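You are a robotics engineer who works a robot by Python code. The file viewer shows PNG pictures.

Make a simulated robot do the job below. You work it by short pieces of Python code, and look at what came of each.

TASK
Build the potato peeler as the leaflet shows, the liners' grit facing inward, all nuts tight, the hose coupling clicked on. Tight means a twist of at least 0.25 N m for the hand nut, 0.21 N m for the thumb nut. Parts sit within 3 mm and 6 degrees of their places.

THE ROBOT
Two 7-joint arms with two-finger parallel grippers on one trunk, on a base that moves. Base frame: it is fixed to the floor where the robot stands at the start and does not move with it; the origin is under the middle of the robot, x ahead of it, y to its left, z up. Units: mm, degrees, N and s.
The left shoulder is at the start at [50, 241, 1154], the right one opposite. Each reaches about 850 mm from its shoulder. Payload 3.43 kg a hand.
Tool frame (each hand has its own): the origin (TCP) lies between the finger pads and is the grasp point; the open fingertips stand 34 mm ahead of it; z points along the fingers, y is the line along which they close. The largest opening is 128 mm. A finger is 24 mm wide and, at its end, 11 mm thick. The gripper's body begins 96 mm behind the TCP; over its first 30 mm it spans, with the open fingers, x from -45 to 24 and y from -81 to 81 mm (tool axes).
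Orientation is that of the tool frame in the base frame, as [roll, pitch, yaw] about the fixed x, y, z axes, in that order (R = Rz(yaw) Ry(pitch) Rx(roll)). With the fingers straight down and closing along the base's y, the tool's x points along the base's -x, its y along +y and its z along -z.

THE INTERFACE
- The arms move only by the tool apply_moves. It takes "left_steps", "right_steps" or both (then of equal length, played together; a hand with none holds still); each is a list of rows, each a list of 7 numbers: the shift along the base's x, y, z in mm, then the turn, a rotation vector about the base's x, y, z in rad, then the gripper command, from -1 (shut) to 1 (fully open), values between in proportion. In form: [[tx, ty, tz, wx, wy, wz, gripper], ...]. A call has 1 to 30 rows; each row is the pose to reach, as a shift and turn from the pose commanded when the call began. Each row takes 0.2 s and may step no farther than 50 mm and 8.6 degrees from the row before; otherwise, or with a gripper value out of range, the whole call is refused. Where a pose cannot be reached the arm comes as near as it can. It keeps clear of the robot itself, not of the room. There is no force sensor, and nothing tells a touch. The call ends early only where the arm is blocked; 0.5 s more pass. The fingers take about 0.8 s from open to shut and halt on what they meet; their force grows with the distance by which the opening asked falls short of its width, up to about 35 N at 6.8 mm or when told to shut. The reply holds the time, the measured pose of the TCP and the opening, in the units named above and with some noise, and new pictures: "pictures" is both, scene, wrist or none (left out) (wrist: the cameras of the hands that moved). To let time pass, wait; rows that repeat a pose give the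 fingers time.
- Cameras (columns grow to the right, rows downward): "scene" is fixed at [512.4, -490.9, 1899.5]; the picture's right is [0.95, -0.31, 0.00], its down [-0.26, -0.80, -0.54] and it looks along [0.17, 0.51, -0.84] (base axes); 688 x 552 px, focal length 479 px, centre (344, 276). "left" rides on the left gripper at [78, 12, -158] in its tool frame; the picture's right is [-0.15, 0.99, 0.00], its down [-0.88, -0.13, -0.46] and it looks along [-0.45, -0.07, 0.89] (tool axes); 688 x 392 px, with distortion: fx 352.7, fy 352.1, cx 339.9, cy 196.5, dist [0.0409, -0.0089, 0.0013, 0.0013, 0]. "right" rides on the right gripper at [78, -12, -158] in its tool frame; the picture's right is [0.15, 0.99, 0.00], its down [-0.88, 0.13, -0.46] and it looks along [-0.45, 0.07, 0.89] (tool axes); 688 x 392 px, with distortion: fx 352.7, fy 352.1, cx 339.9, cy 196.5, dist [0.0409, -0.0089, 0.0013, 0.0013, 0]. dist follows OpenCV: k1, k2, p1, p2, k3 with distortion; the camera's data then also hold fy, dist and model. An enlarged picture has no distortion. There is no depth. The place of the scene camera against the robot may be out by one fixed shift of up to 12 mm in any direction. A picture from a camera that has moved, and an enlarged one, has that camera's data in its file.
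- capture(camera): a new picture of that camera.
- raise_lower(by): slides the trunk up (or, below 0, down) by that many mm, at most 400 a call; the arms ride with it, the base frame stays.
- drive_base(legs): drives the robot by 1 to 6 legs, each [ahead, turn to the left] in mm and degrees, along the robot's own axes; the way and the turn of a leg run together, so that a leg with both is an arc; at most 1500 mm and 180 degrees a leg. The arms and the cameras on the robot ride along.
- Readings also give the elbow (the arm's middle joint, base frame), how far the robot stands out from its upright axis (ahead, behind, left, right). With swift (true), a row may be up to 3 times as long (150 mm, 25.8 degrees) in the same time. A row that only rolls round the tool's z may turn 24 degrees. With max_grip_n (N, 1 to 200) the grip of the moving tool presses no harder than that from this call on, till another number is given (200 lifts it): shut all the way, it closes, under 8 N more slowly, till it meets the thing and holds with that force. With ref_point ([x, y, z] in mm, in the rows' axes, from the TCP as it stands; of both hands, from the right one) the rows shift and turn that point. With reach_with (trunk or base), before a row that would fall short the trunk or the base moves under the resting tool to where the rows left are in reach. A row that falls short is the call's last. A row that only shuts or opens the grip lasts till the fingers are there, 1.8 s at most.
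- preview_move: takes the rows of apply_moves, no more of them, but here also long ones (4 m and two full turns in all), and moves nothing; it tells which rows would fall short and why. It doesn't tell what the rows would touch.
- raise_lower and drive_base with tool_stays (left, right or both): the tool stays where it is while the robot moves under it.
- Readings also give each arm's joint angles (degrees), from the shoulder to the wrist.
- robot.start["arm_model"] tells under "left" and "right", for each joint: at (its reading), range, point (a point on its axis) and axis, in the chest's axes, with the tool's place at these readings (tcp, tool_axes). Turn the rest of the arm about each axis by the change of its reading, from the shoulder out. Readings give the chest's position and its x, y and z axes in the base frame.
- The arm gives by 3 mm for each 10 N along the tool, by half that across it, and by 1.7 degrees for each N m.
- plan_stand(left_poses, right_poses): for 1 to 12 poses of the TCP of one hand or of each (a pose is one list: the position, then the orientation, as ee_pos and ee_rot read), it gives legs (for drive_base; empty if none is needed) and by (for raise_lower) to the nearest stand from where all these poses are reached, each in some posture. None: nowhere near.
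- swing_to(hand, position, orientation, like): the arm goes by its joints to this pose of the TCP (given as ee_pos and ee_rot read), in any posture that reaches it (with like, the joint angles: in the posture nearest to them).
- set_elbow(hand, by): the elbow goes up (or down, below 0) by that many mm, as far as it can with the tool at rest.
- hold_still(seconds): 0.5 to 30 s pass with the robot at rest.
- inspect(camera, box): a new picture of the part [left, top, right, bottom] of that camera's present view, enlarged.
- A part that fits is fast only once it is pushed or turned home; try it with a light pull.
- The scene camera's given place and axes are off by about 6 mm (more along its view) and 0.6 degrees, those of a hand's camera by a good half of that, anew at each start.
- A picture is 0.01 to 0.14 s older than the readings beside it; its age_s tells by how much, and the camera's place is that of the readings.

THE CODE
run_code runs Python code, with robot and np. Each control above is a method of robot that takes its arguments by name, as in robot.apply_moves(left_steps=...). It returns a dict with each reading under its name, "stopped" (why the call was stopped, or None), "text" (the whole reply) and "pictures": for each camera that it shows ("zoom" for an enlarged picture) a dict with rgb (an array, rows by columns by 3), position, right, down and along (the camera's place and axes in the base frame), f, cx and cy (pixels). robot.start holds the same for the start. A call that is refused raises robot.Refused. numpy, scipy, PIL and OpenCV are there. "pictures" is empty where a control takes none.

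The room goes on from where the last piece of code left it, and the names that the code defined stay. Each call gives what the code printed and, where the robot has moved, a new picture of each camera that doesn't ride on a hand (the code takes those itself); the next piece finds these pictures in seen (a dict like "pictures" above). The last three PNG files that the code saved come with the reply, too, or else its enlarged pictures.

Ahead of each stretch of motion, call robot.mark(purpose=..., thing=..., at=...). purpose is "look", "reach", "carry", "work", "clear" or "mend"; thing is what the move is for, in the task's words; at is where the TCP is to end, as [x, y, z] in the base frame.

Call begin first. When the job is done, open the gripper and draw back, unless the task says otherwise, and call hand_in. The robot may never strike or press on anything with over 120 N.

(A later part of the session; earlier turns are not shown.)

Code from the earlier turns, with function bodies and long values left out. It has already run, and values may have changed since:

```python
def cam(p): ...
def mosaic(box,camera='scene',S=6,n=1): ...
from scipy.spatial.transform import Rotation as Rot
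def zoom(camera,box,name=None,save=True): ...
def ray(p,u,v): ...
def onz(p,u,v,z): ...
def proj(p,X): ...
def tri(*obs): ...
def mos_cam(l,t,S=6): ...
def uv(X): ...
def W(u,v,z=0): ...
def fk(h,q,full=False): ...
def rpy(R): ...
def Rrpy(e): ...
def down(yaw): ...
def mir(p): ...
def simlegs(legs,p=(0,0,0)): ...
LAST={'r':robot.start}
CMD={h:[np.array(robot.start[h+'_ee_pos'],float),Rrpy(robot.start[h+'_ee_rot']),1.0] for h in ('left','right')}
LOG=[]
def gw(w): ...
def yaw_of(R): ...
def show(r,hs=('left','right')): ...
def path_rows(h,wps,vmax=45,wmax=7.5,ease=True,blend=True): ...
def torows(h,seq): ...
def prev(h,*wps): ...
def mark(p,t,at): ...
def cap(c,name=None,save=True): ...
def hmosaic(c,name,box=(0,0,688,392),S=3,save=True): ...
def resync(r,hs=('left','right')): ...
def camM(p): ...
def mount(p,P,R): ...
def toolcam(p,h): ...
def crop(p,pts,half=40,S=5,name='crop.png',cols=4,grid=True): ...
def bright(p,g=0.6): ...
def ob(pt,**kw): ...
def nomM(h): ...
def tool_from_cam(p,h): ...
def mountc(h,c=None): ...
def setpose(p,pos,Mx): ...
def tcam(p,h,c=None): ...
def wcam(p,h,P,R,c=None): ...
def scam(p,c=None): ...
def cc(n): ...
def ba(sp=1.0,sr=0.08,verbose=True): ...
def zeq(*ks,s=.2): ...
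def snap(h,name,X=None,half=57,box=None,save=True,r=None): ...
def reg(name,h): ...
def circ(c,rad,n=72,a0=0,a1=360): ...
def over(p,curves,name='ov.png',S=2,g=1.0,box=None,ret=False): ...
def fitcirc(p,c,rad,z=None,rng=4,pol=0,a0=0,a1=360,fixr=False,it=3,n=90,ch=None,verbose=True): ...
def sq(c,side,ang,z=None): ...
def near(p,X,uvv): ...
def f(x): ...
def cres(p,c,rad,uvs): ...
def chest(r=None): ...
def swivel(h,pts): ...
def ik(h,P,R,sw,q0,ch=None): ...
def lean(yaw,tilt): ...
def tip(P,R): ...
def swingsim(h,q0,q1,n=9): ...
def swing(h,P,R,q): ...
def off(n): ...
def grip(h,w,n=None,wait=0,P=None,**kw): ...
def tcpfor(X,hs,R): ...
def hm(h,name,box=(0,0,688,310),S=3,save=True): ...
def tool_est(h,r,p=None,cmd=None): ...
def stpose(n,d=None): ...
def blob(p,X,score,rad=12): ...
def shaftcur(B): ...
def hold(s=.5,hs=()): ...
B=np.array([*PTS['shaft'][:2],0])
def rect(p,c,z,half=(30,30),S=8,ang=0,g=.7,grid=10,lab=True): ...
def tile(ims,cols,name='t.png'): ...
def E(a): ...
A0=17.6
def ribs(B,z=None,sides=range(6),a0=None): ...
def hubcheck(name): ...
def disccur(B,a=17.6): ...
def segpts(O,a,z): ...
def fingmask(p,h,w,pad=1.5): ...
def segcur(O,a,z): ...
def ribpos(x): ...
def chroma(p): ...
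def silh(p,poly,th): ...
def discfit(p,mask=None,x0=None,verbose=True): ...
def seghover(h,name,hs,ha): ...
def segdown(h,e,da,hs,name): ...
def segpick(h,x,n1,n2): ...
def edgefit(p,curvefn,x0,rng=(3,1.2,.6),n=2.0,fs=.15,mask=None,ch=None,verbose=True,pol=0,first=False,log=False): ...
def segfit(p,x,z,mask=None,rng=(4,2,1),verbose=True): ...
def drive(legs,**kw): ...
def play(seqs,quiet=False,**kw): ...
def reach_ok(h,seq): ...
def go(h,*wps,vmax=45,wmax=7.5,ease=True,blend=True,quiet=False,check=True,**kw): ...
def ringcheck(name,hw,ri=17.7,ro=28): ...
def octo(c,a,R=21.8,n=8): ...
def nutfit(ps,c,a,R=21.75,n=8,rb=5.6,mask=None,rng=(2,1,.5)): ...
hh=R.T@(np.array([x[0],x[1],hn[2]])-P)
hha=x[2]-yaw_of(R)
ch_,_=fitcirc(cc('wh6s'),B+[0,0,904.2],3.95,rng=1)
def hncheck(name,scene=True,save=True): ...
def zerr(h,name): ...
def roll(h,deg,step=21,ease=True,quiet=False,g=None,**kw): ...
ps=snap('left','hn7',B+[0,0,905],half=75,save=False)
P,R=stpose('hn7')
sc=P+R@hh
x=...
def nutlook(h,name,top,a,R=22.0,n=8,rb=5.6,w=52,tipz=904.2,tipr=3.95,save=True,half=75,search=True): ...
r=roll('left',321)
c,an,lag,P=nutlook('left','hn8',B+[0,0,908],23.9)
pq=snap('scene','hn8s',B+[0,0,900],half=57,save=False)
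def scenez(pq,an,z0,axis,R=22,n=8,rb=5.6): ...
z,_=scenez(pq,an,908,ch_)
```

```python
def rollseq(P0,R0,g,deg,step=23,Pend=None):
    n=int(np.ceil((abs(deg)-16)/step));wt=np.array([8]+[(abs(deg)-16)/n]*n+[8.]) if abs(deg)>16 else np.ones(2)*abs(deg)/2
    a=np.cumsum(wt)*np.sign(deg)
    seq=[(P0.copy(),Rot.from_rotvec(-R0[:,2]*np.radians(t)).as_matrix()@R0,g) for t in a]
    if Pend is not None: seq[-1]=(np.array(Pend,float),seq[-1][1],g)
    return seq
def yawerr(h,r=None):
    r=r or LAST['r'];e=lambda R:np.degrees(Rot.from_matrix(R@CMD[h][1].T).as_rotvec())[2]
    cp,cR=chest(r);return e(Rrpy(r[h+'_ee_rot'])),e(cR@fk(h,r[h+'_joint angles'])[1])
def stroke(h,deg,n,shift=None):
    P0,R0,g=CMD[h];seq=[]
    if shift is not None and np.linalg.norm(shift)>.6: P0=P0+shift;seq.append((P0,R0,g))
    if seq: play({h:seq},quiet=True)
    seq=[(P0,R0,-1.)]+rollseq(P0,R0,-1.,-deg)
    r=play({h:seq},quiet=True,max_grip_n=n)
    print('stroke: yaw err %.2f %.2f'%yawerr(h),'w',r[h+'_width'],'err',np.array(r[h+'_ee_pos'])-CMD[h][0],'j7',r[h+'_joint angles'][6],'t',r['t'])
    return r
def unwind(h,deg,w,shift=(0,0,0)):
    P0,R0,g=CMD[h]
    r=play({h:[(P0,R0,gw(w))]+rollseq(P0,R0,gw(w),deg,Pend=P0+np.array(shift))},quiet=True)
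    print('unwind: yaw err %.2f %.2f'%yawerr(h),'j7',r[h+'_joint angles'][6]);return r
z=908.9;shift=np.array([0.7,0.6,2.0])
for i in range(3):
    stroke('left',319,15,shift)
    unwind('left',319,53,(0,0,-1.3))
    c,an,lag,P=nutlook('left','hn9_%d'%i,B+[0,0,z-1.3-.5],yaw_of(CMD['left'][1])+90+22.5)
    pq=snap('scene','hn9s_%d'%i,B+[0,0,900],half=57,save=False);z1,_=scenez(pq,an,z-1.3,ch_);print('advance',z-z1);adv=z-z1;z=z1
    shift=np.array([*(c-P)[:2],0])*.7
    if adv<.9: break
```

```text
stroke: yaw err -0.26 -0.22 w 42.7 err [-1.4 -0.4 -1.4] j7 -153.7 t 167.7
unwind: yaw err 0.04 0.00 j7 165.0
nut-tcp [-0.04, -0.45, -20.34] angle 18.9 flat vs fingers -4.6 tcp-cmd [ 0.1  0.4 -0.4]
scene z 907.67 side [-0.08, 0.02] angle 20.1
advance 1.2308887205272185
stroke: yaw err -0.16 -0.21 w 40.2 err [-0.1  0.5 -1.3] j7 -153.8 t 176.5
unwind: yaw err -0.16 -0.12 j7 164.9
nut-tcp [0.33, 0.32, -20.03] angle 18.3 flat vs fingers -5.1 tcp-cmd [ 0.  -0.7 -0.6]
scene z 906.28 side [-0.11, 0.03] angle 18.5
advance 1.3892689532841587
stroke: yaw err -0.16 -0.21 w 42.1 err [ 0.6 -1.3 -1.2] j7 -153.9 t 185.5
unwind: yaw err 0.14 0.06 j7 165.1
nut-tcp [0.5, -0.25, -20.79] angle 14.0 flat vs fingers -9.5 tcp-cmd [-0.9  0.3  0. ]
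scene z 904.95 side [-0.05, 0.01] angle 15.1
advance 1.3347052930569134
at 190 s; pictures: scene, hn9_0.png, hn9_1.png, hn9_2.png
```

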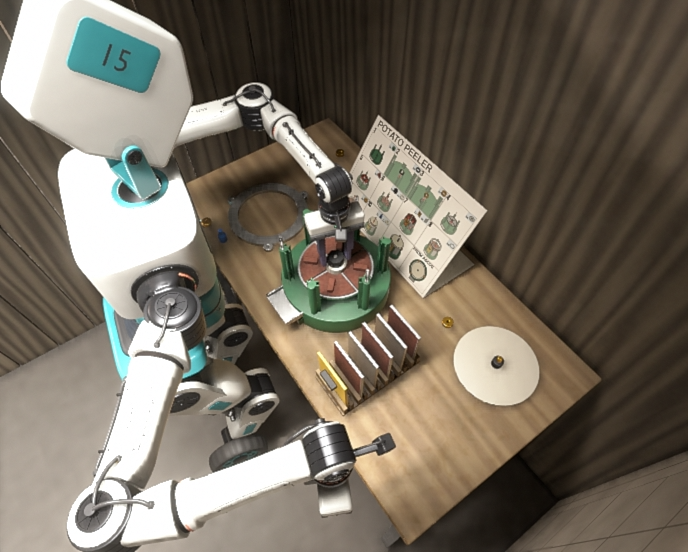

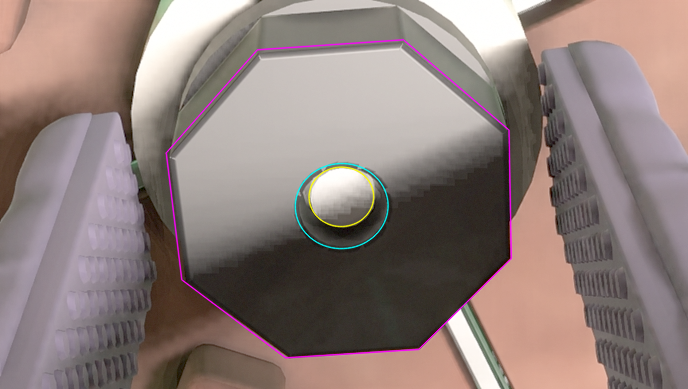

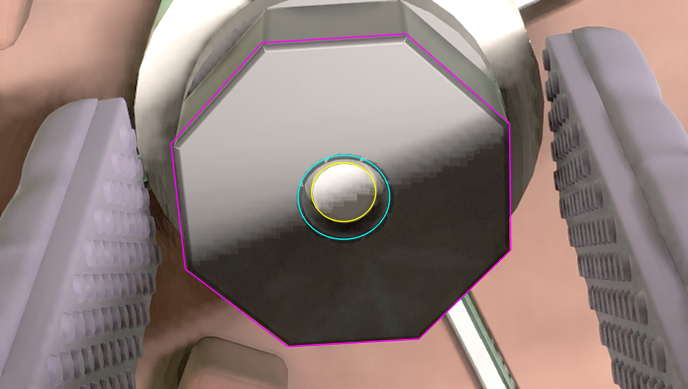

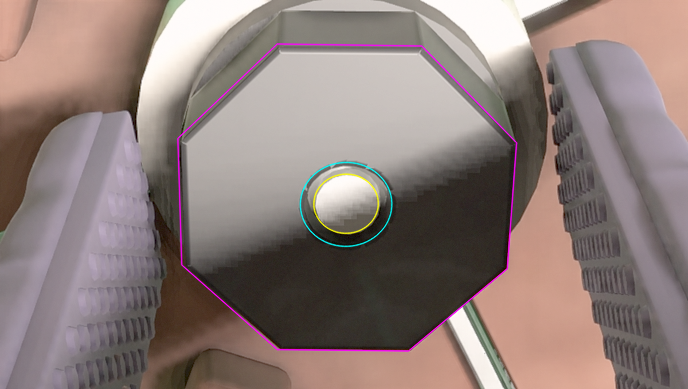

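```python
for i in range(3,7):
    r=stroke('left',324 if i==3 else 315,15,shift)
    ye=np.mean(yawerr('left'))
    if ye>.25: print('twist seen');break
    unwind('left',315,53,(0,0,-1.3))
    c,an,lag,P=nutlook('left','hn9_%d'%i,B+[0,0,z-1.3-.5],yaw_of(CMD['left'][1])+90+22.5)
    pq=snap('scene','hn9s_%d'%i,B+[0,0,900],half=57,save=False);z1,_=scenez(pq,an,z-1.3,ch_);print('advance',z-z1);adv=z-z1;z=z1
    shift=np.array([*(c-P)[:2],0])*.7
    if adv<.9: break
ps=snap('left','hn10',B+[0,0,902],half=110)
pq=snap('scene','hn10s',B+[0,0,880],half=57)
```

```text
stroke: yaw err -0.06 0.09 w 42.2 err [-0.3 -0.3  0.7] j7 -158.7 t 195.0
unwind: yaw err 0.14 0.17 j7 156.2
nut-tcp [0.3, 0.11, -20.85] angle 5.3 flat vs fingers -9.3 tcp-cmd [-0.2  0.3  0.1]
scene z 903.91 side [0.24, -0.07] angle 5.4
advance 1.038467086305559
stroke: yaw err 0.34 0.38 w 43.3 err [-0.4 -1.8  0.3] j7 -158.5 t 203.5
twist seen
at 204 s; pictures: scene, hn9_3.png, hn10.png, hn10s.png
```

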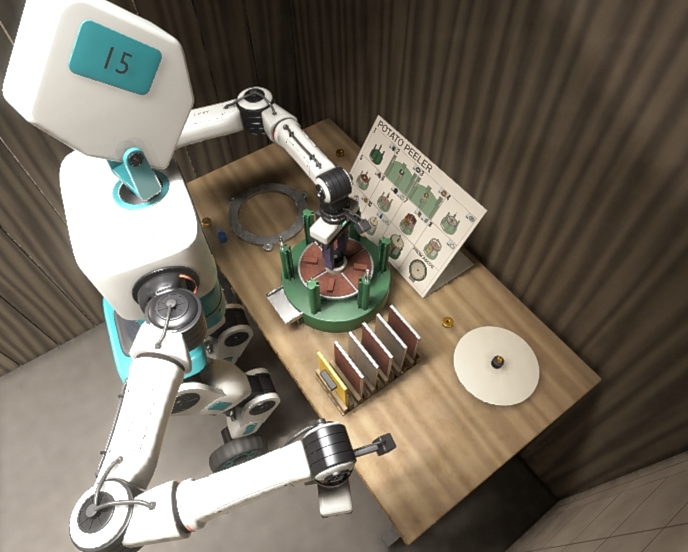

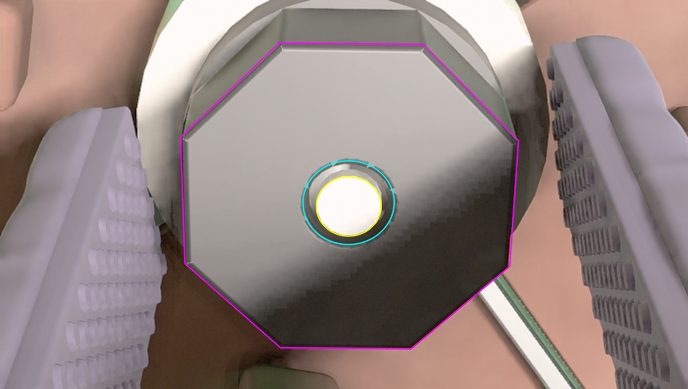

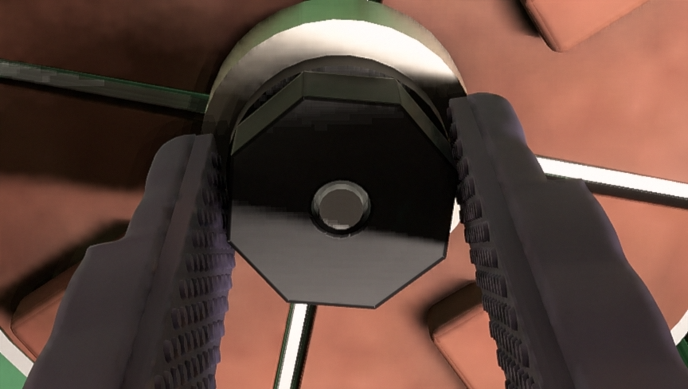

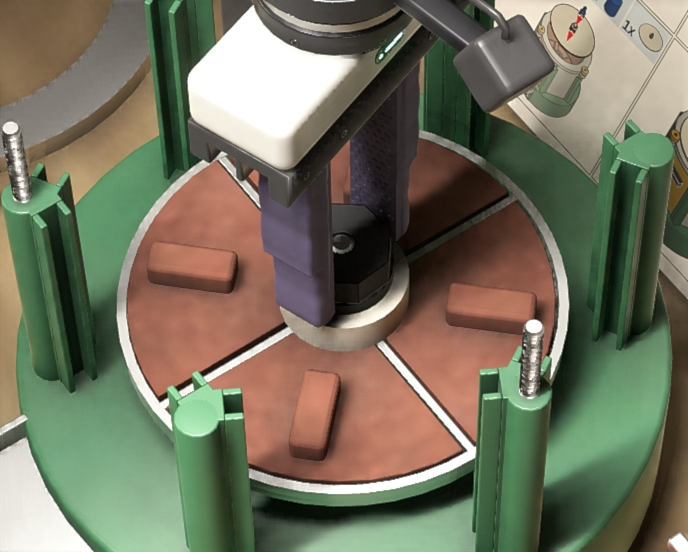

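```python
c,an,lag,P=nutlook('left','hn11',B+[0,0,902.7],5.3,w=43,save=False)
unwind('left',180,53,(0,0,-0.5))
c,an,lag,P=nutlook('left','hn12',B+[0,0,902.7],an)
pq=snap('scene','hn12s',B+[0,0,900],half=57,save=False);z1,_=scenez(pq,an,902.7,ch_);print('advance',z-z1)
over(pq,[octo([*ch_[:2],z1],an,22),circ([*ch_[:2],880.4],22)],S=5,g=.6,box=(240,180,450,370),name='o1.png')
```

```text
nut-tcp [-0.86, 1.07, -21.53] angle 1.3 flat vs fingers -13.6 tcp-cmd [ 0.3 -1.   0.3]
unwind: yaw err 0.04 -0.11 j7 21.5
nut-tcp [1.07, -1.39, -21.26] angle 1.1 flat vs fingers -13.4 tcp-cmd [-0.8  0.3  0.5]
scene z 903.89 side [0.15, -0.04] angle 0.9
advance 0.013428425661459187
at 207 s; pictures: scene, hn12.png, o1.png
```

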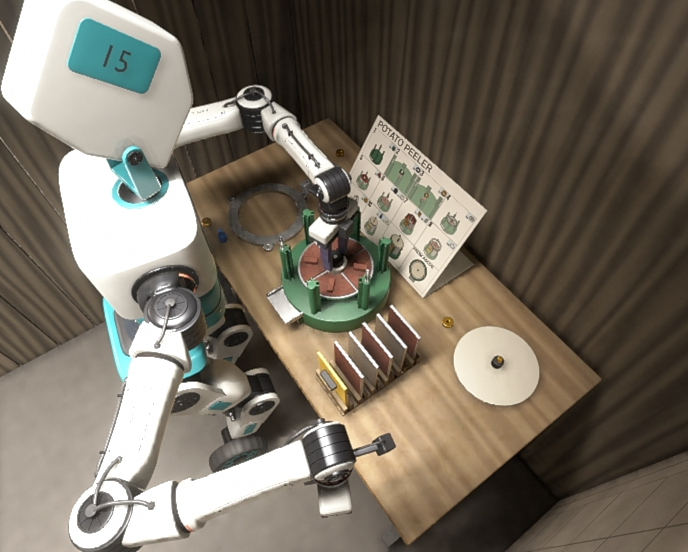

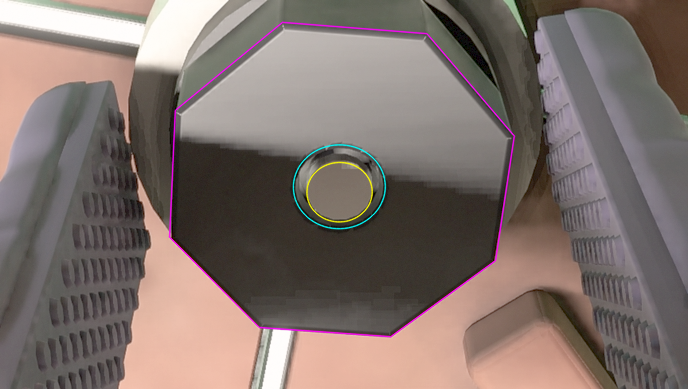

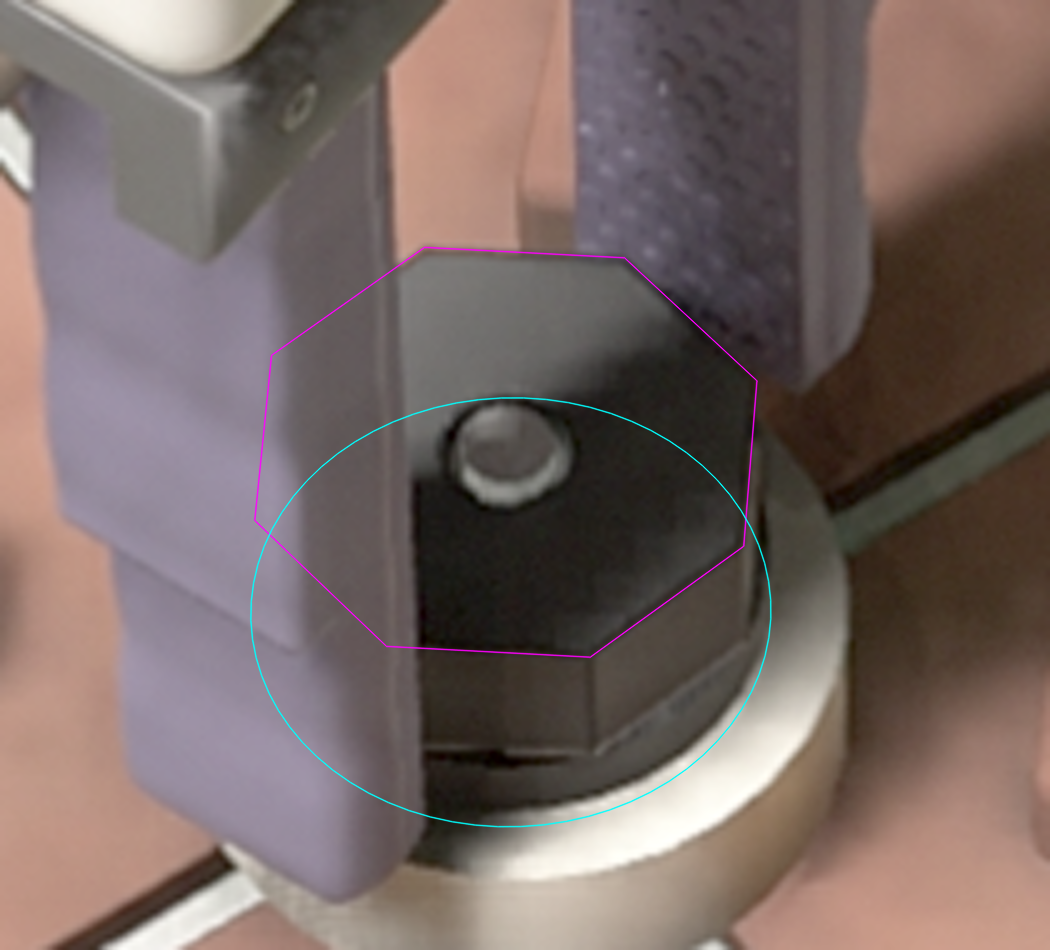

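```python
def zfit(p,axis,rad,z0,arcs,pol=0,rng=2.5):
    c,_=fitcirc(p,[axis[0],axis[1],z0],rad,rng=rng,a0=arcs,fixr=True,pol=pol,verbose=False)
    o=p['position'];d=c-o;t=((axis[:2]-o[:2])@d[:2])/(d[:2]@d[:2]);X=o+t*d;return round(X[2],2),np.round(X[:2]-axis[:2],2).tolist()
pq=cc('hn12s')
print('flange bottom',zfit(pq,ch_,22,883,[(-125,-50)],pol=1))
print('ring top',zfit(pq,ch_,28,881,[(-125,-30)],pol=-1))
w6=cc('wh6s');print('ring top before',zfit(w6,ch_,28,881,[(-20,170)],pol=-1,rng=1.5),'hub',zfit(w6,ch_,17.3,881,[(0,360)],rng=1))
d8=cc('disc8s');print('hub top',zfit(d8,ch_,17,880.5,[(-170,-40)],rng=1),'rim',zfit(d8,ch_,97.3,861.6,[(0,150)],rng=1.5))
for n,z_ in [('hn8s',908.9),('hn9s_1',906.3),('hn9s_3',903.9)]: print(n,z_,zfit(cc(n),ch_,22,z_-21,[(-135,-70)],pol=1))
c1=cc('C1');x=edgefit(c1,lambda x:[octo([x[0],x[1],778.3],x[2],22),circ([x[0],x[1],778.3],5.6,16)],[566,696,17.4],rng=(2,1,.5),log=True,n=1.2)
print('on table',zfit(c1,np.array([x[0],x[1],0]),22,757.6,[(-140,-40)],pol=1))
ims=[over(cc(n),[],S=4,g=.7,box=(260,200,430,360),ret=True) for n in ['wh6s','hn9s_1','hn9s_3','hn12s']];tile(ims,2)
```

```text
flange bottom (np.float64(882.48), [-0.16, 0.05])
ring top (np.float64(881.35), [0.41, -0.12])
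ring top before (np.float64(881.58), [0.48, -0.14]) hub (np.float64(881.56), [-0.24, 0.07])
hub top (np.float64(881.85), [-0.16, 0.05]) rim (np.float64(862.9), [-0.21, 0.06])
hn8s 908.9 (np.float64(884.52), [1.66, -0.48])
hn9s_1 906.3 (np.float64(884.72), [0.08, -0.02])
hn9s_3 903.9 (np.float64(882.73), [0.01, -0.0])
fit [566.09, 695.37, 17.94] mad 0.15 n 106 / 128
on table (np.float64(757.04), [-0.15, 0.01])
at 207 s; pictures: t.png
```

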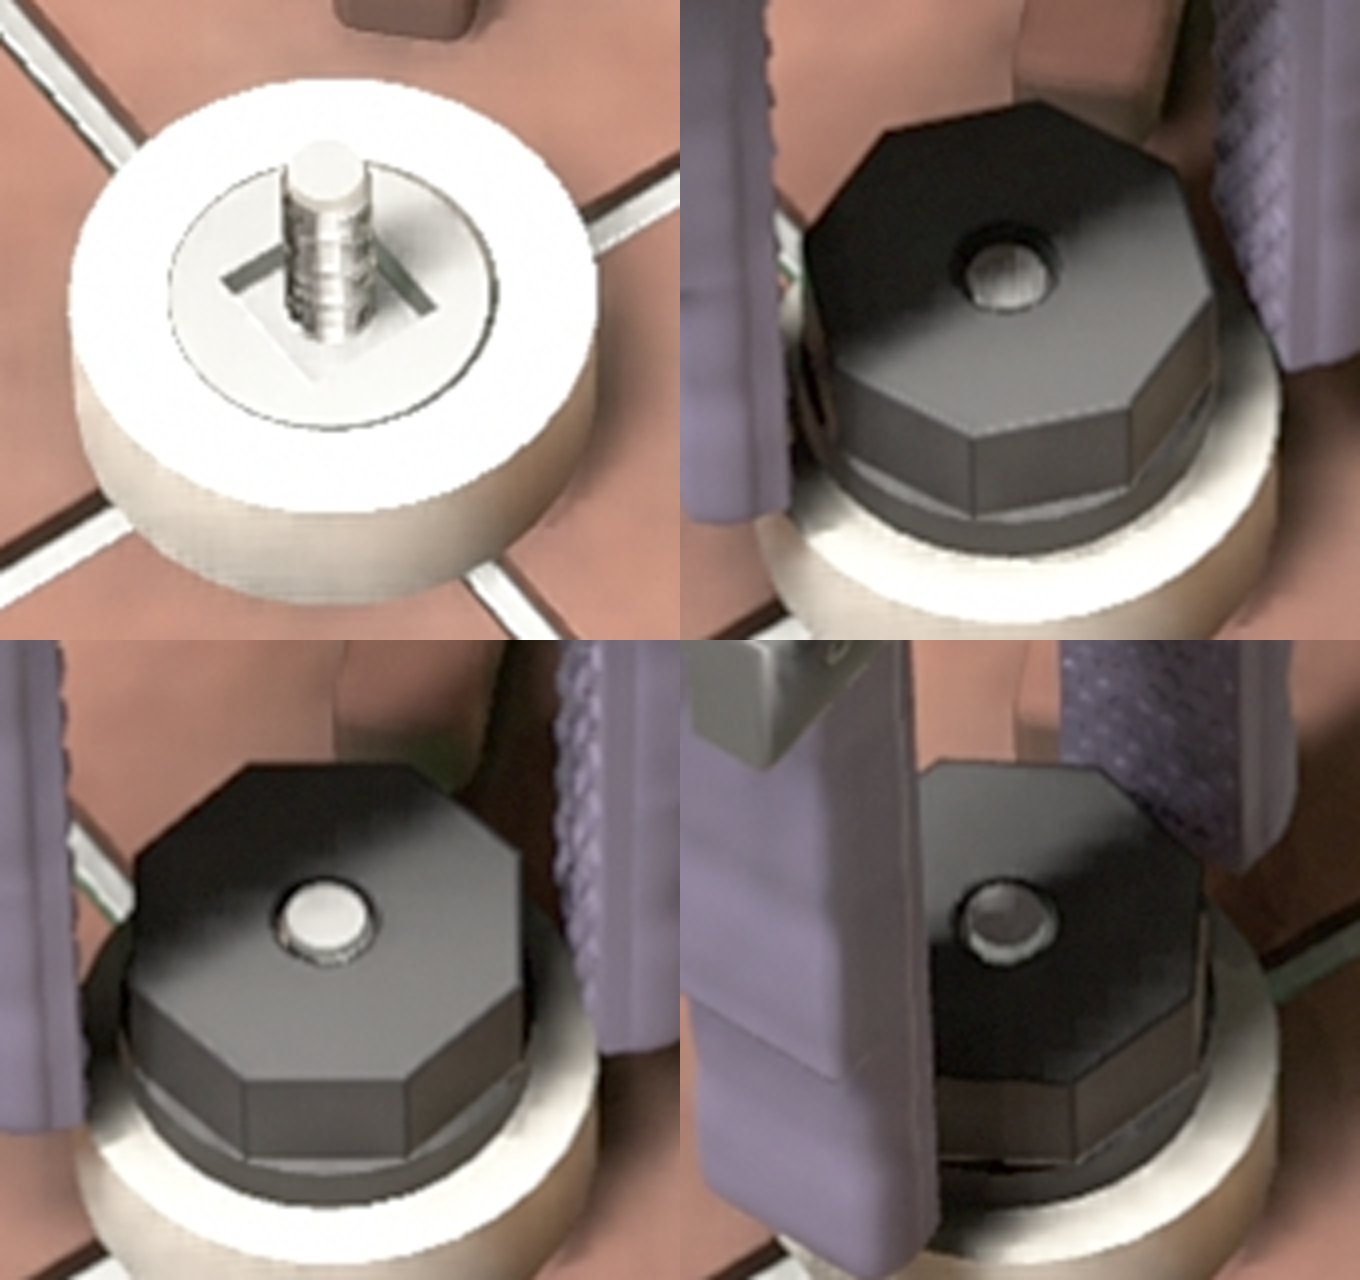

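```python
base=np.mean(yawerr('left'))
go('left',(CMD['left'][0]+[0.8,-1.0,0.6],yaw_of(CMD['left'][1])-13.4,None),quiet=True,ease=False);print('free',yawerr('left'))
r=grip('left',0,n=30);print('gripped',yawerr('left'))
for k in range(4):
    r=roll('left',-6,quiet=True,ease=False)
    c,an,lag,P=nutlook('left','hn13_%d'%k,B+[0,0,903],an,w=41,save=False)
    ye=yawerr('left');print('yaw err',np.round(ye,2).tolist(),'w',r['left_width'])
    if np.mean(ye)>1.0: break
```

```text
free (np.float64(-0.056939441588431575), np.float64(-0.11264971179914214))
left pos [699.9 176.4 924.2] err [-1.1 -0.2  0.2] yaw -66.5 rerr [-0.2  -0.3  -0.06] w 40.3 q [ 90.7   0.  -89.9  81.6  90.5 -90.    7.8] chestz 1155.4 t 208.4
gripped (np.float64(-0.056939441588431575), np.float64(-0.11266086297838775))
nut-tcp [-0.23, 0.23, -21.54] angle 1.6 flat vs fingers 4.9 tcp-cmd [-0.9 -0.5  0.5]
yaw err [1.74, 1.59] w 40.0
at 209 s; pictures: scene, 577_zoom.png
```

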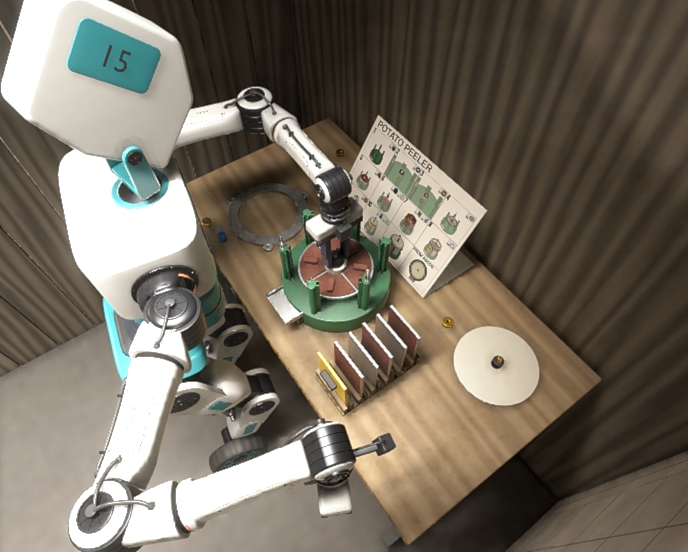

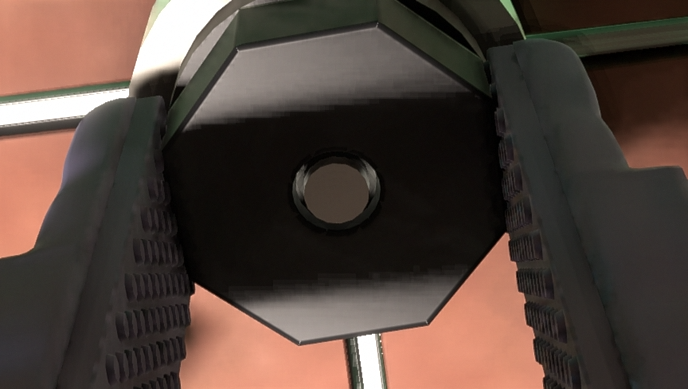

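```python
Ppark=W(745,265,1020)
mark('clear','hand nut',Ppark)
grip('left',56,quiet=True)
P0=CMD['left'][0].copy()
r=go('left',(P0+[0,0,55],None,None),(P0+W(5,70,105),lean(-73,5),None),(Ppark,lean(-76,18),60))
mark('reach','liner',W(748,-283,915))
def trunk(by,**kw):
    r=robot.raise_lower(by=float(by),**kw);LAST['r']=r;LOG.append((r['t'],None,r))
    for h in ('left','right'): CMD[h][0],CMD[h][1]=tool_est(h,r)
    print(r['text']);return r
r=trunk(68)
pq=snap('scene','hn14s',B+[0,0,880],half=57)
pk=snap('scene','rack0',W(650,-283,850),half=70)
cap('left','f')
```

```text
left pos [ 637.7  472.8 1021.9] err [2.7 1.6 1.9] yaw -76.1 rerr [-0.03 -0.3  -0.01] w 59.1 q [ 86.8  64.8 -68.8 116.3 106.1 -91.3 -29.5] chestz 1155.6 t 212.1
t: 213.5
left_ee_pos: [637.0, 470.4, 1088.9]
left_ee_rot: [179.9, 17.8, 104.1]
left_width: 59.1
left_joint angles: [89.0, 64.9, -71.0, 116.2, 106.8, -90.8, -29.5]
left_elbow: [401.8, 731.8, 1224.1]
right_ee_pos: [537.5, -342.0, 1055.8]
right_ee_rot: [-180.0, -0.2, -9.4]
right_width: 31.4
right_joint angles: [82.8, 122.1, -73.0, 114.9, -81.8, 98.2, 10.6]
right_elbow: [240.3, -327.9, 1246.1]
trunk travel left (down, up): [-393.0, 8.0]
robot x, y, heading: [267.9, 197.3, 7.3]
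stands out: [463.0, 280.0, 581.0, 634.0]
chest position: [271.0, 195.5, 1222.4]
chest axes: [[0.992, 0.1261, -0.0001], [-0.1261, 0.992, 0.0], [0.0001, 0.0, 1.0]]
at 213 s; pictures: scene, hn14s.png, rack0.png, f.png
```

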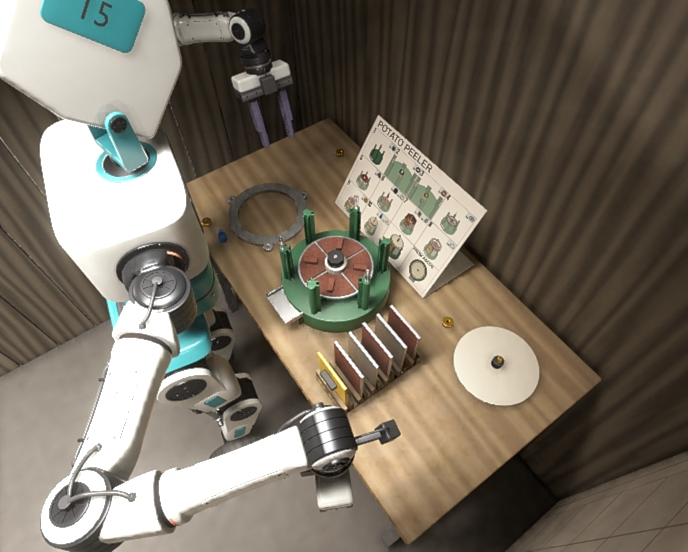

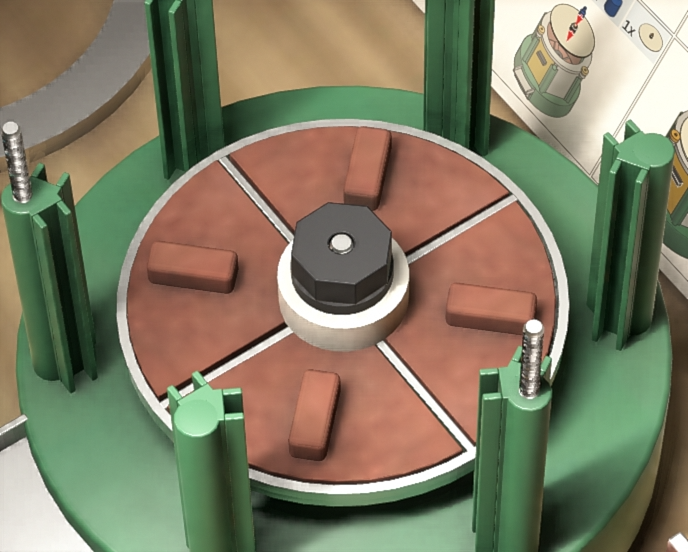

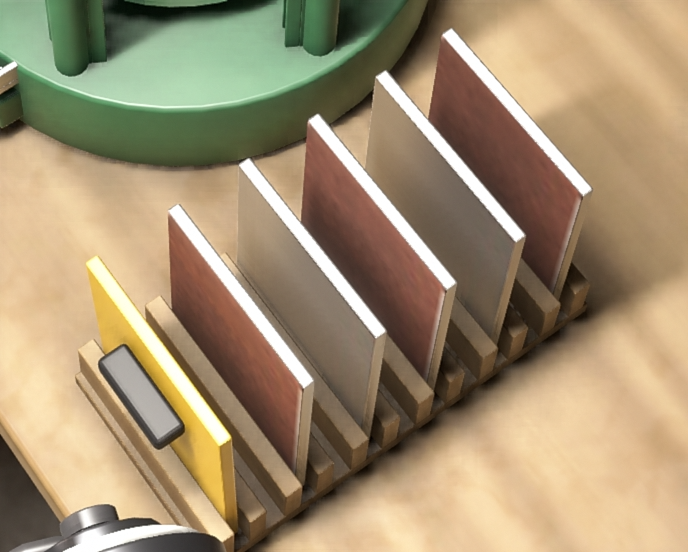

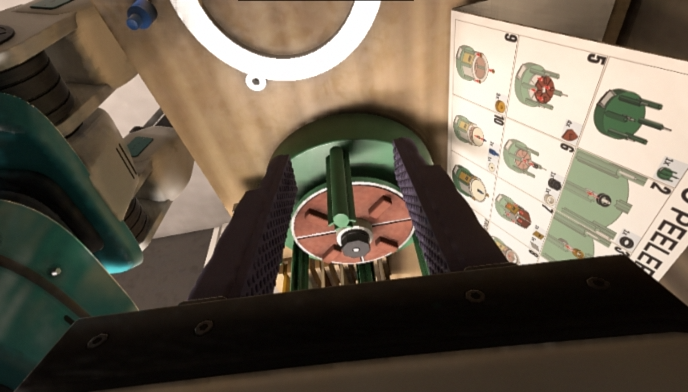

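```python
def rectc(c,a,L,T):
    c=np.array(c,float);n,t=E(a),E(a+90);return np.array([c+n*i*T/2+t*j*L/2 for i,j in[(1,1),(-1,1),(-1,-1),(1,-1),(1,1)]])
c2=cc('C2');r3=cc('R3');LIN=[]
ends=[((112,493),(275,715)),((212,428),(377,645)),((300,373),(464,585)),((383,319),(550,524)),((467,265),(635,465)),((548,213),(717,408))]
ZL=907.0
for i,(a,b) in enumerate(ends):
    c=(onz(c2,*a,ZL)+onz(c2,*b,ZL))/2
    x=edgefit(c2,lambda x:[rectc([x[0],x[1],ZL],x[2],x[3],x[4])],[c[0],c[1],17.6,104,6],rng=(2,1,.6),n=1.5,verbose=False)
    y=edgefit(r3,lambda x:[rectc([x[0],x[1],ZL],x[2],x[3],x[4])],x,rng=(2,1,.6),n=1.5,verbose=False) if i<3 else x*0
    print(i,np.round(x,2).tolist(),np.round(y,2).tolist(),uv(x));LIN.append(x)
h1=tri((c2,150,598),(r3,962,120));h2=tri((c2,219,700),(r3,828,193));h3=tri((c2,120,613),(r3,962,120));
for nm,a,b in [('h near-left',(120,614),(961,118)),('h far-left',(153,596),(965,160)),('h far-right',(222,702),(829,196)),('h near-right',(193,722),(823,153))]:
    X,e=tri((c2,*a),(r3,*b));print(nm,uv(X),X[2],e)
over(c2,[rectc([x[0],x[1],ZL],x[2],x[3],x[4]) for x in LIN]+[rectc([x[0],x[1],ZL-140],x[2],x[3],x[4]) for x in LIN],S=2,box=(80,190,740,890))
```

```text
0 [603.57, -110.8, 17.77, 104.35, 6.5] [603.5, -110.75, 17.59, 104.47, 6.65] [ 544.8 -282.4]
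1 [646.36, -97.17, 17.85, 103.94, 5.62] [646.41, -96.87, 17.66, 103.65, 5.24] [ 589.7 -281.9]
2 [684.38, -84.78, 17.8, 104.26, 5.71] [684.51, -84.77, 17.7, 103.5, 5.37] [ 629.7 -281.2]
3 [722.45, -72.87, 17.87, 104.09, 5.73] [0.0, -0.0, 0.0, 0.0, 0.0] [ 669.6 -280.9]
4 [760.56, -60.79, 17.76, 104.25, 5.85] [0.0, -0.0, 0.0, 0.0, 0.0] [ 709.6 -280.5]
5 [798.56, -48.8, 17.78, 104.05, 5.7] [0.0, -0.0, 0.0, 0.0, 0.0] [ 749.4 -280.1]
h near-left [ 526.4 -261. ] 877.4440200353813 [0.6 0.6]
h far-left [ 542.5 -257.8] 865.0376572083924 [0.8 0.8]
h far-right [ 541.7 -306.9] 864.6126766209104 [0.3 0.3]
h near-right [ 527.6 -307.1] 865.4376683343454 [0.7 0.7]
at 213 s; pictures: ov.png
```

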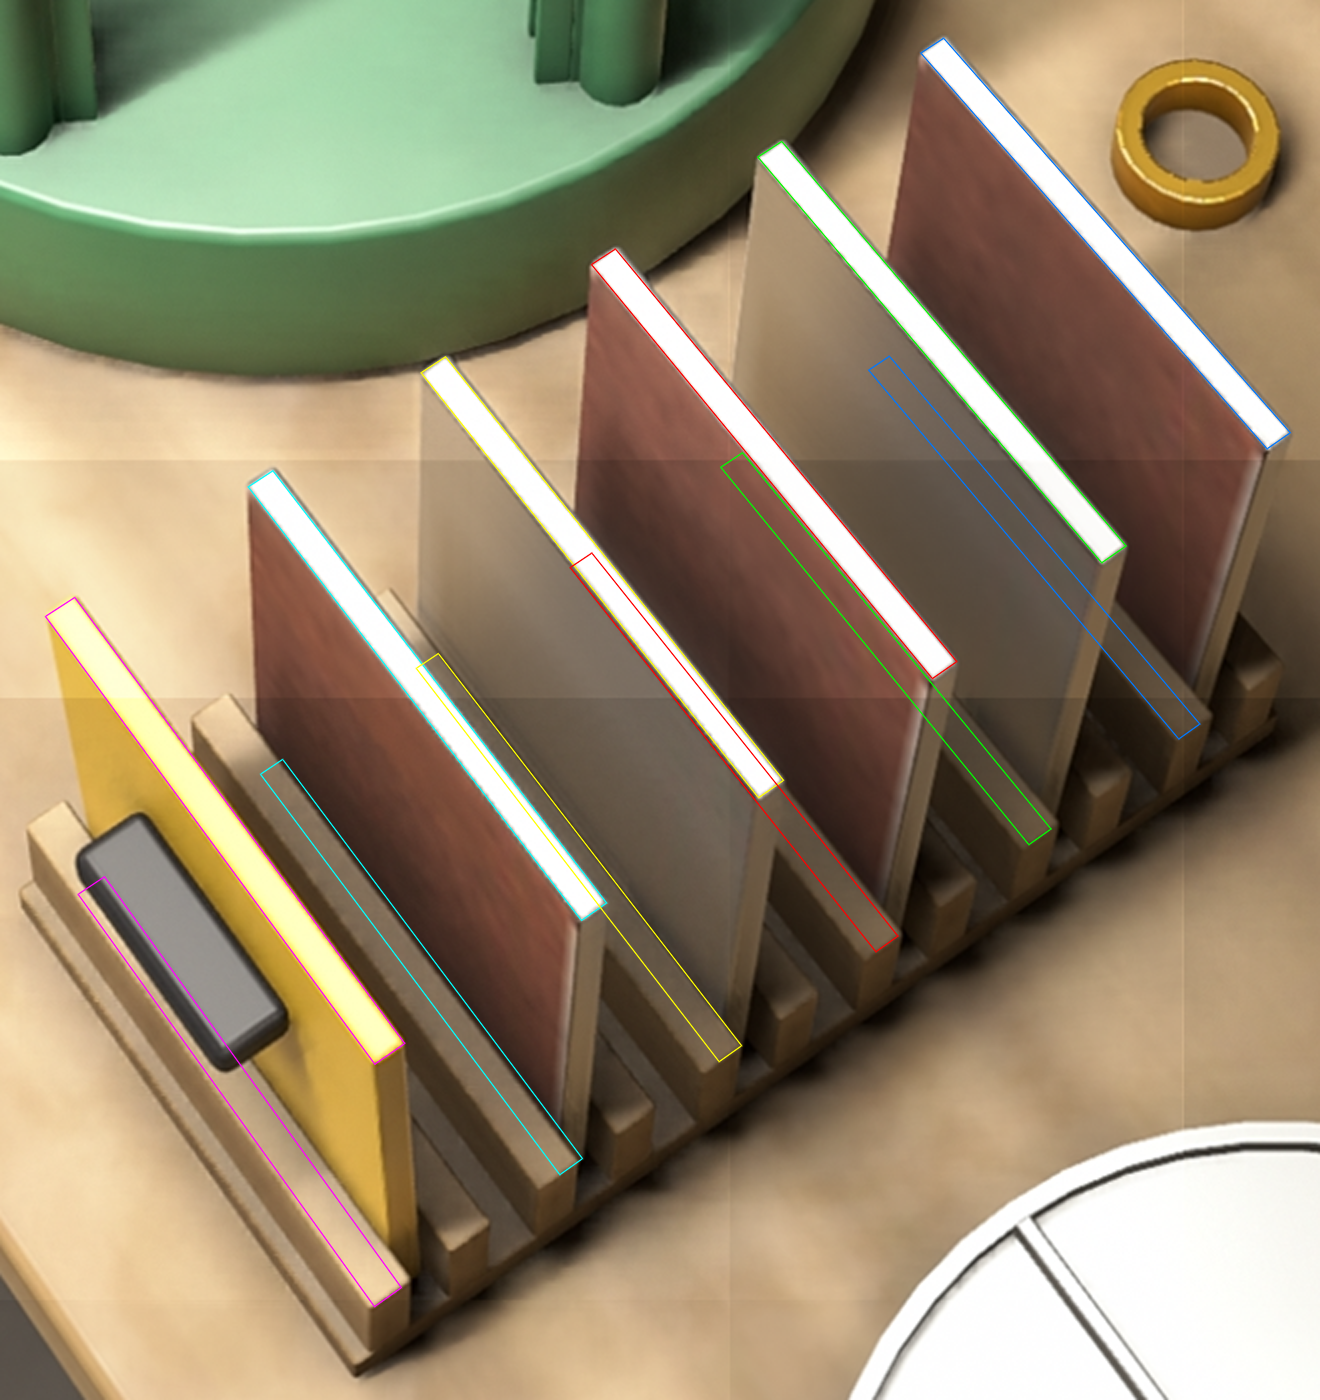

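```python
def linlook(name,i,save=True):
    x=LIN[i];ps=hm('right',name,(200,0,480,310),4,save=False)
    y=edgefit(ps,lambda x:[rectc([x[0],x[1],ZL],x[2],104,5.7 if i else 6.5)],x[:3],rng=(2.5,1,.6),n=1.5,mask=fingmask(ps,'right',LAST['r']['right_width'],1))
    if save: over(ps,[rectc([y[0],y[1],ZL],y[2],104,5.7),rectc([y[0],y[1],ZL-140],y[2],104,5.7)],S=1,name=name+'.png',g=.8)
    return y
i=5;x=LIN[i];Pg=np.array([x[0],x[1],ZL+34-28])
mark('reach','liner',Pg)
r=go('right',(np.array([680,-190,1030]),-130,26),(Pg+[-10,-12,75],-80,22),(Pg+[0,0,45],x[2]-90,22))
y=linlook('lin5a',5);print(off('lin5a'))
```

```text
right pos [797.2 -47.6 956.7] err [-1.4  1.2 -1.3] yaw -72.0 rerr [ 0.13 -0.06  0.22] w 22.4 q [ 78.3  53.9 -78.5  93.3 -96.6  92.3 -62. ] chestz 1219.4 t 217.3
fit [797.81, -49.28, 17.82] mad 0.07 n 112 / 144
(array([-1.7,  0.6, -0.8]), array([0.2, 0. , 0.1]))
at 217 s; pictures: scene, lin5a.png
```

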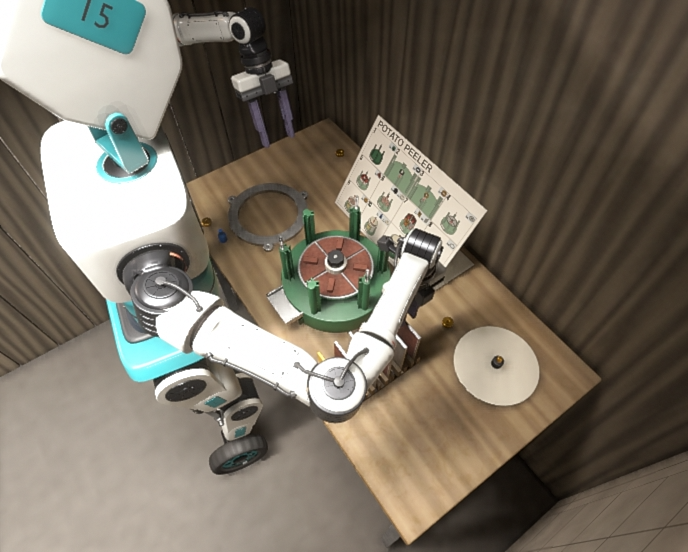

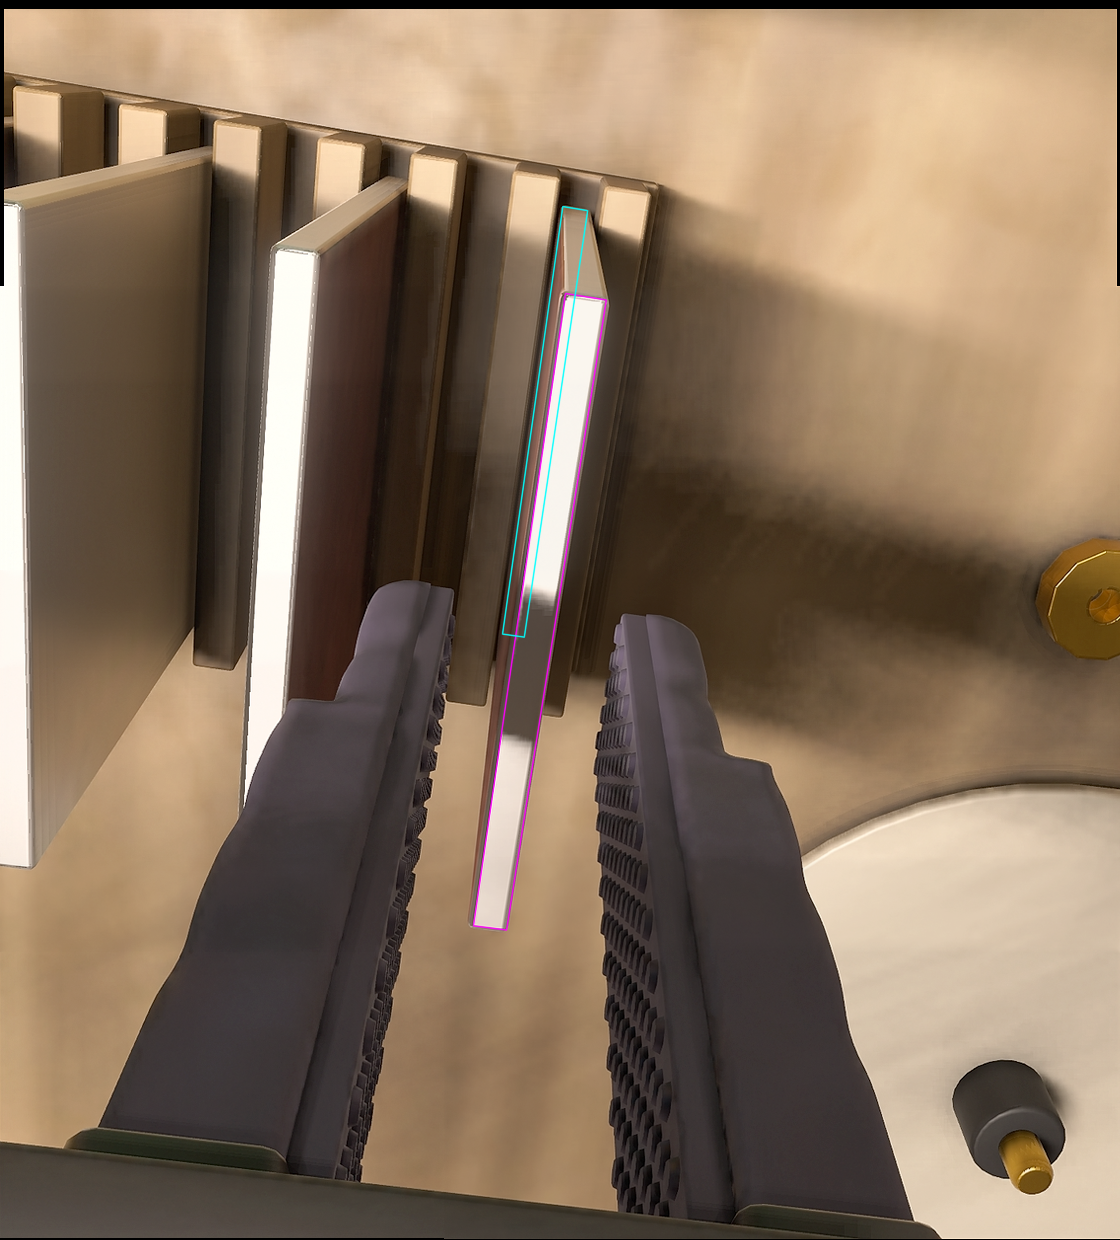

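```python
HL=140.0
def linpick(i,y,n1,n2,Rg=None):
    d,dr=off(n1)
    Pg=np.array([y[0],y[1],ZL+34-28])-d*[.8,.8,0]
    Rg=down(y[2]-90-dr[2]) if Rg is None else Rg
    go('right',(Pg+[0,0,25],Rg,None),(Pg,None,None),vmax=25,quiet=True)
    r=grip('right',0,n=200)
    y2=linlook(n2,i);P,R=stpose(n2)
    hl=R.T@(np.array([y2[0],y2[1],ZL])-P);print('top centre in tool',hl,'ang',y2[2]-90-yaw_of(R),off(n2))
    return hl
hl=linpick(5,y,'lin5a','lin5b')
```

```text
right pos [797.3 -49.2 913.7] err [-1.9  0.5  0.7] yaw -72.3 rerr [ 0.  0. -0.] w 6.4 q [ 73.9  53.2 -80.   91.7 -99.5  87.2 -62.6] chestz 1219.5 t 219.5
fit [798.52, -50.16, 18.04] mad 0.11 n 56 / 144
top centre in tool [-0.9  0.2  7. ] ang 0.3478094281239379 (array([-1.1,  0.4,  1. ]), array([ 0.1,  0. , -0. ]))
at 220 s; pictures: scene, lin5b.png
```

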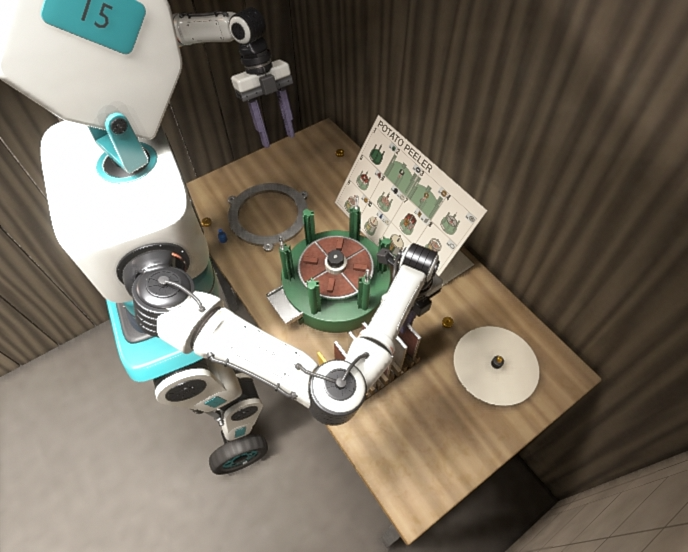

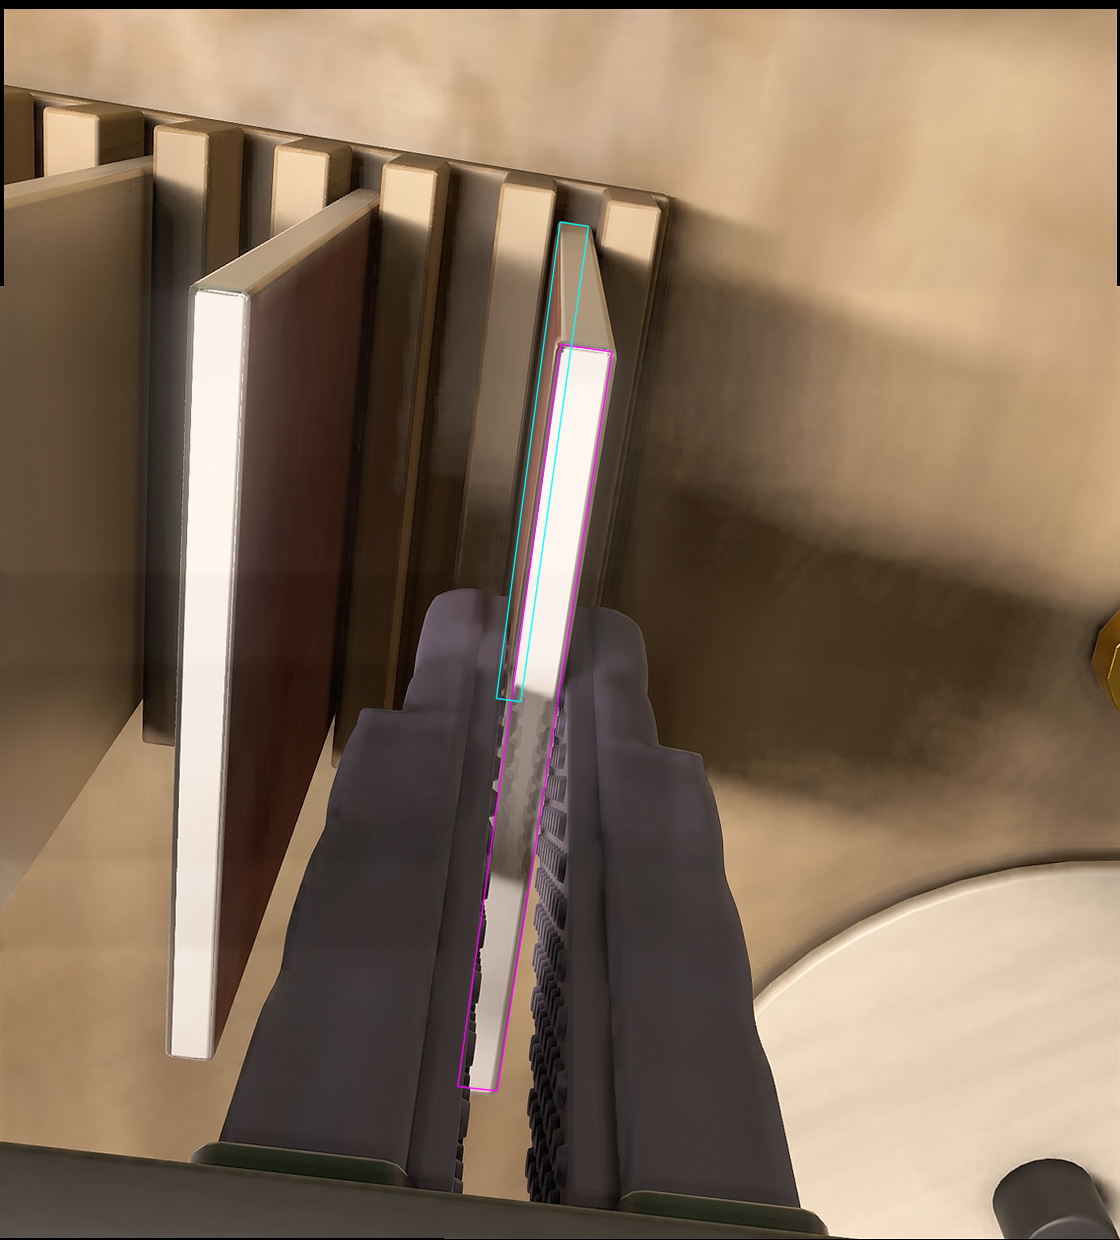

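```python
AP=105.65
def slotT(a,hl,zb): 
    R=down(a-90 if abs(((a-90+72.4)+180)%360-180)<=90 else a+90)
    return tcpfor(B+AP*E(a)+[0,0,zb+HL],hl,R),R
def lincarry(a,hl,thing,via=None):
    T,R=slotT(a,hl,959);P0=CMD['right'][0].copy();y0=yaw_of(CMD['right'][1]);y1=yaw_of(R)
    zt=T[2]+50;d=T-P0;d[2]=0;L=np.linalg.norm(d)
    wps=[(P0+[0,0,45],None,None),(P0+d*.03+[0,0,150],None,None),(np.array([*(P0+d*.22)[:2],zt-4]),y0+(y1-y0)*.15,None),(np.array([*(P0+d*.85)[:2],zt]),y1,None),(T+[0,0,28],R,None),(T,None,None)]
    mark('carry',thing,T-[0,0,130])
    return go('right',*wps,vmax=42)
def slotview(name,a,hl,save=True):
    P,R=tool_est('right',LAST['r']);nb=P+R@(hl+[52,0,HL])
    ps=snap('right',name,nb,half=57,save=False);P,R=stpose(name)
    Lb=np.array([P+R@(hl+[x_,y_,HL]) for x_,y_ in[(-52,2.85),(52,2.85),(52,-2.85),(-52,-2.85)]])
    k=int(round((a-A0)/60))%6
    if save: over(ps,[Lb]+ribs(B,sides=[k]),S=2,g=.7,name=name+'.png')
    return ps,P,R
a=A0+60
r=lincarry(a,hl,'liner')
ps,P,R=slotview('lin5c',a,hl)
pl=snap('left','lin5l',B+AP*E(a)+[0,0,955],half=90,save=False)
Lb=np.array([P+R@(hl+[x_,y_,HL]) for x_,y_ in[(-52,2.85),(52,2.85),(52,-2.85),(-52,-2.85),(-52,2.85)]])
over(pl,[Lb]+ribs(B,sides=[1]),S=2,g=.7,name='o1.png')
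pq=snap('scene','lin5s',B+AP*E(a)+[0,0,955],half=57,save=False)
over(pq,[Lb]+ribs(B,sides=[1]),S=2,g=.7,name='o2.png')
```

```text
right pos [ 723.9  281.9 1104.3] err [ 1.2  2.  -1.7] yaw -12.6 rerr [-0.   0.  -0.2] w 6.4 q [104.8   5.  -88.   75.9 -76.3  96.7 -88.2] chestz 1219.9 t 223.3
at 223 s; pictures: scene, lin5c.png, o1.png, o2.png
```

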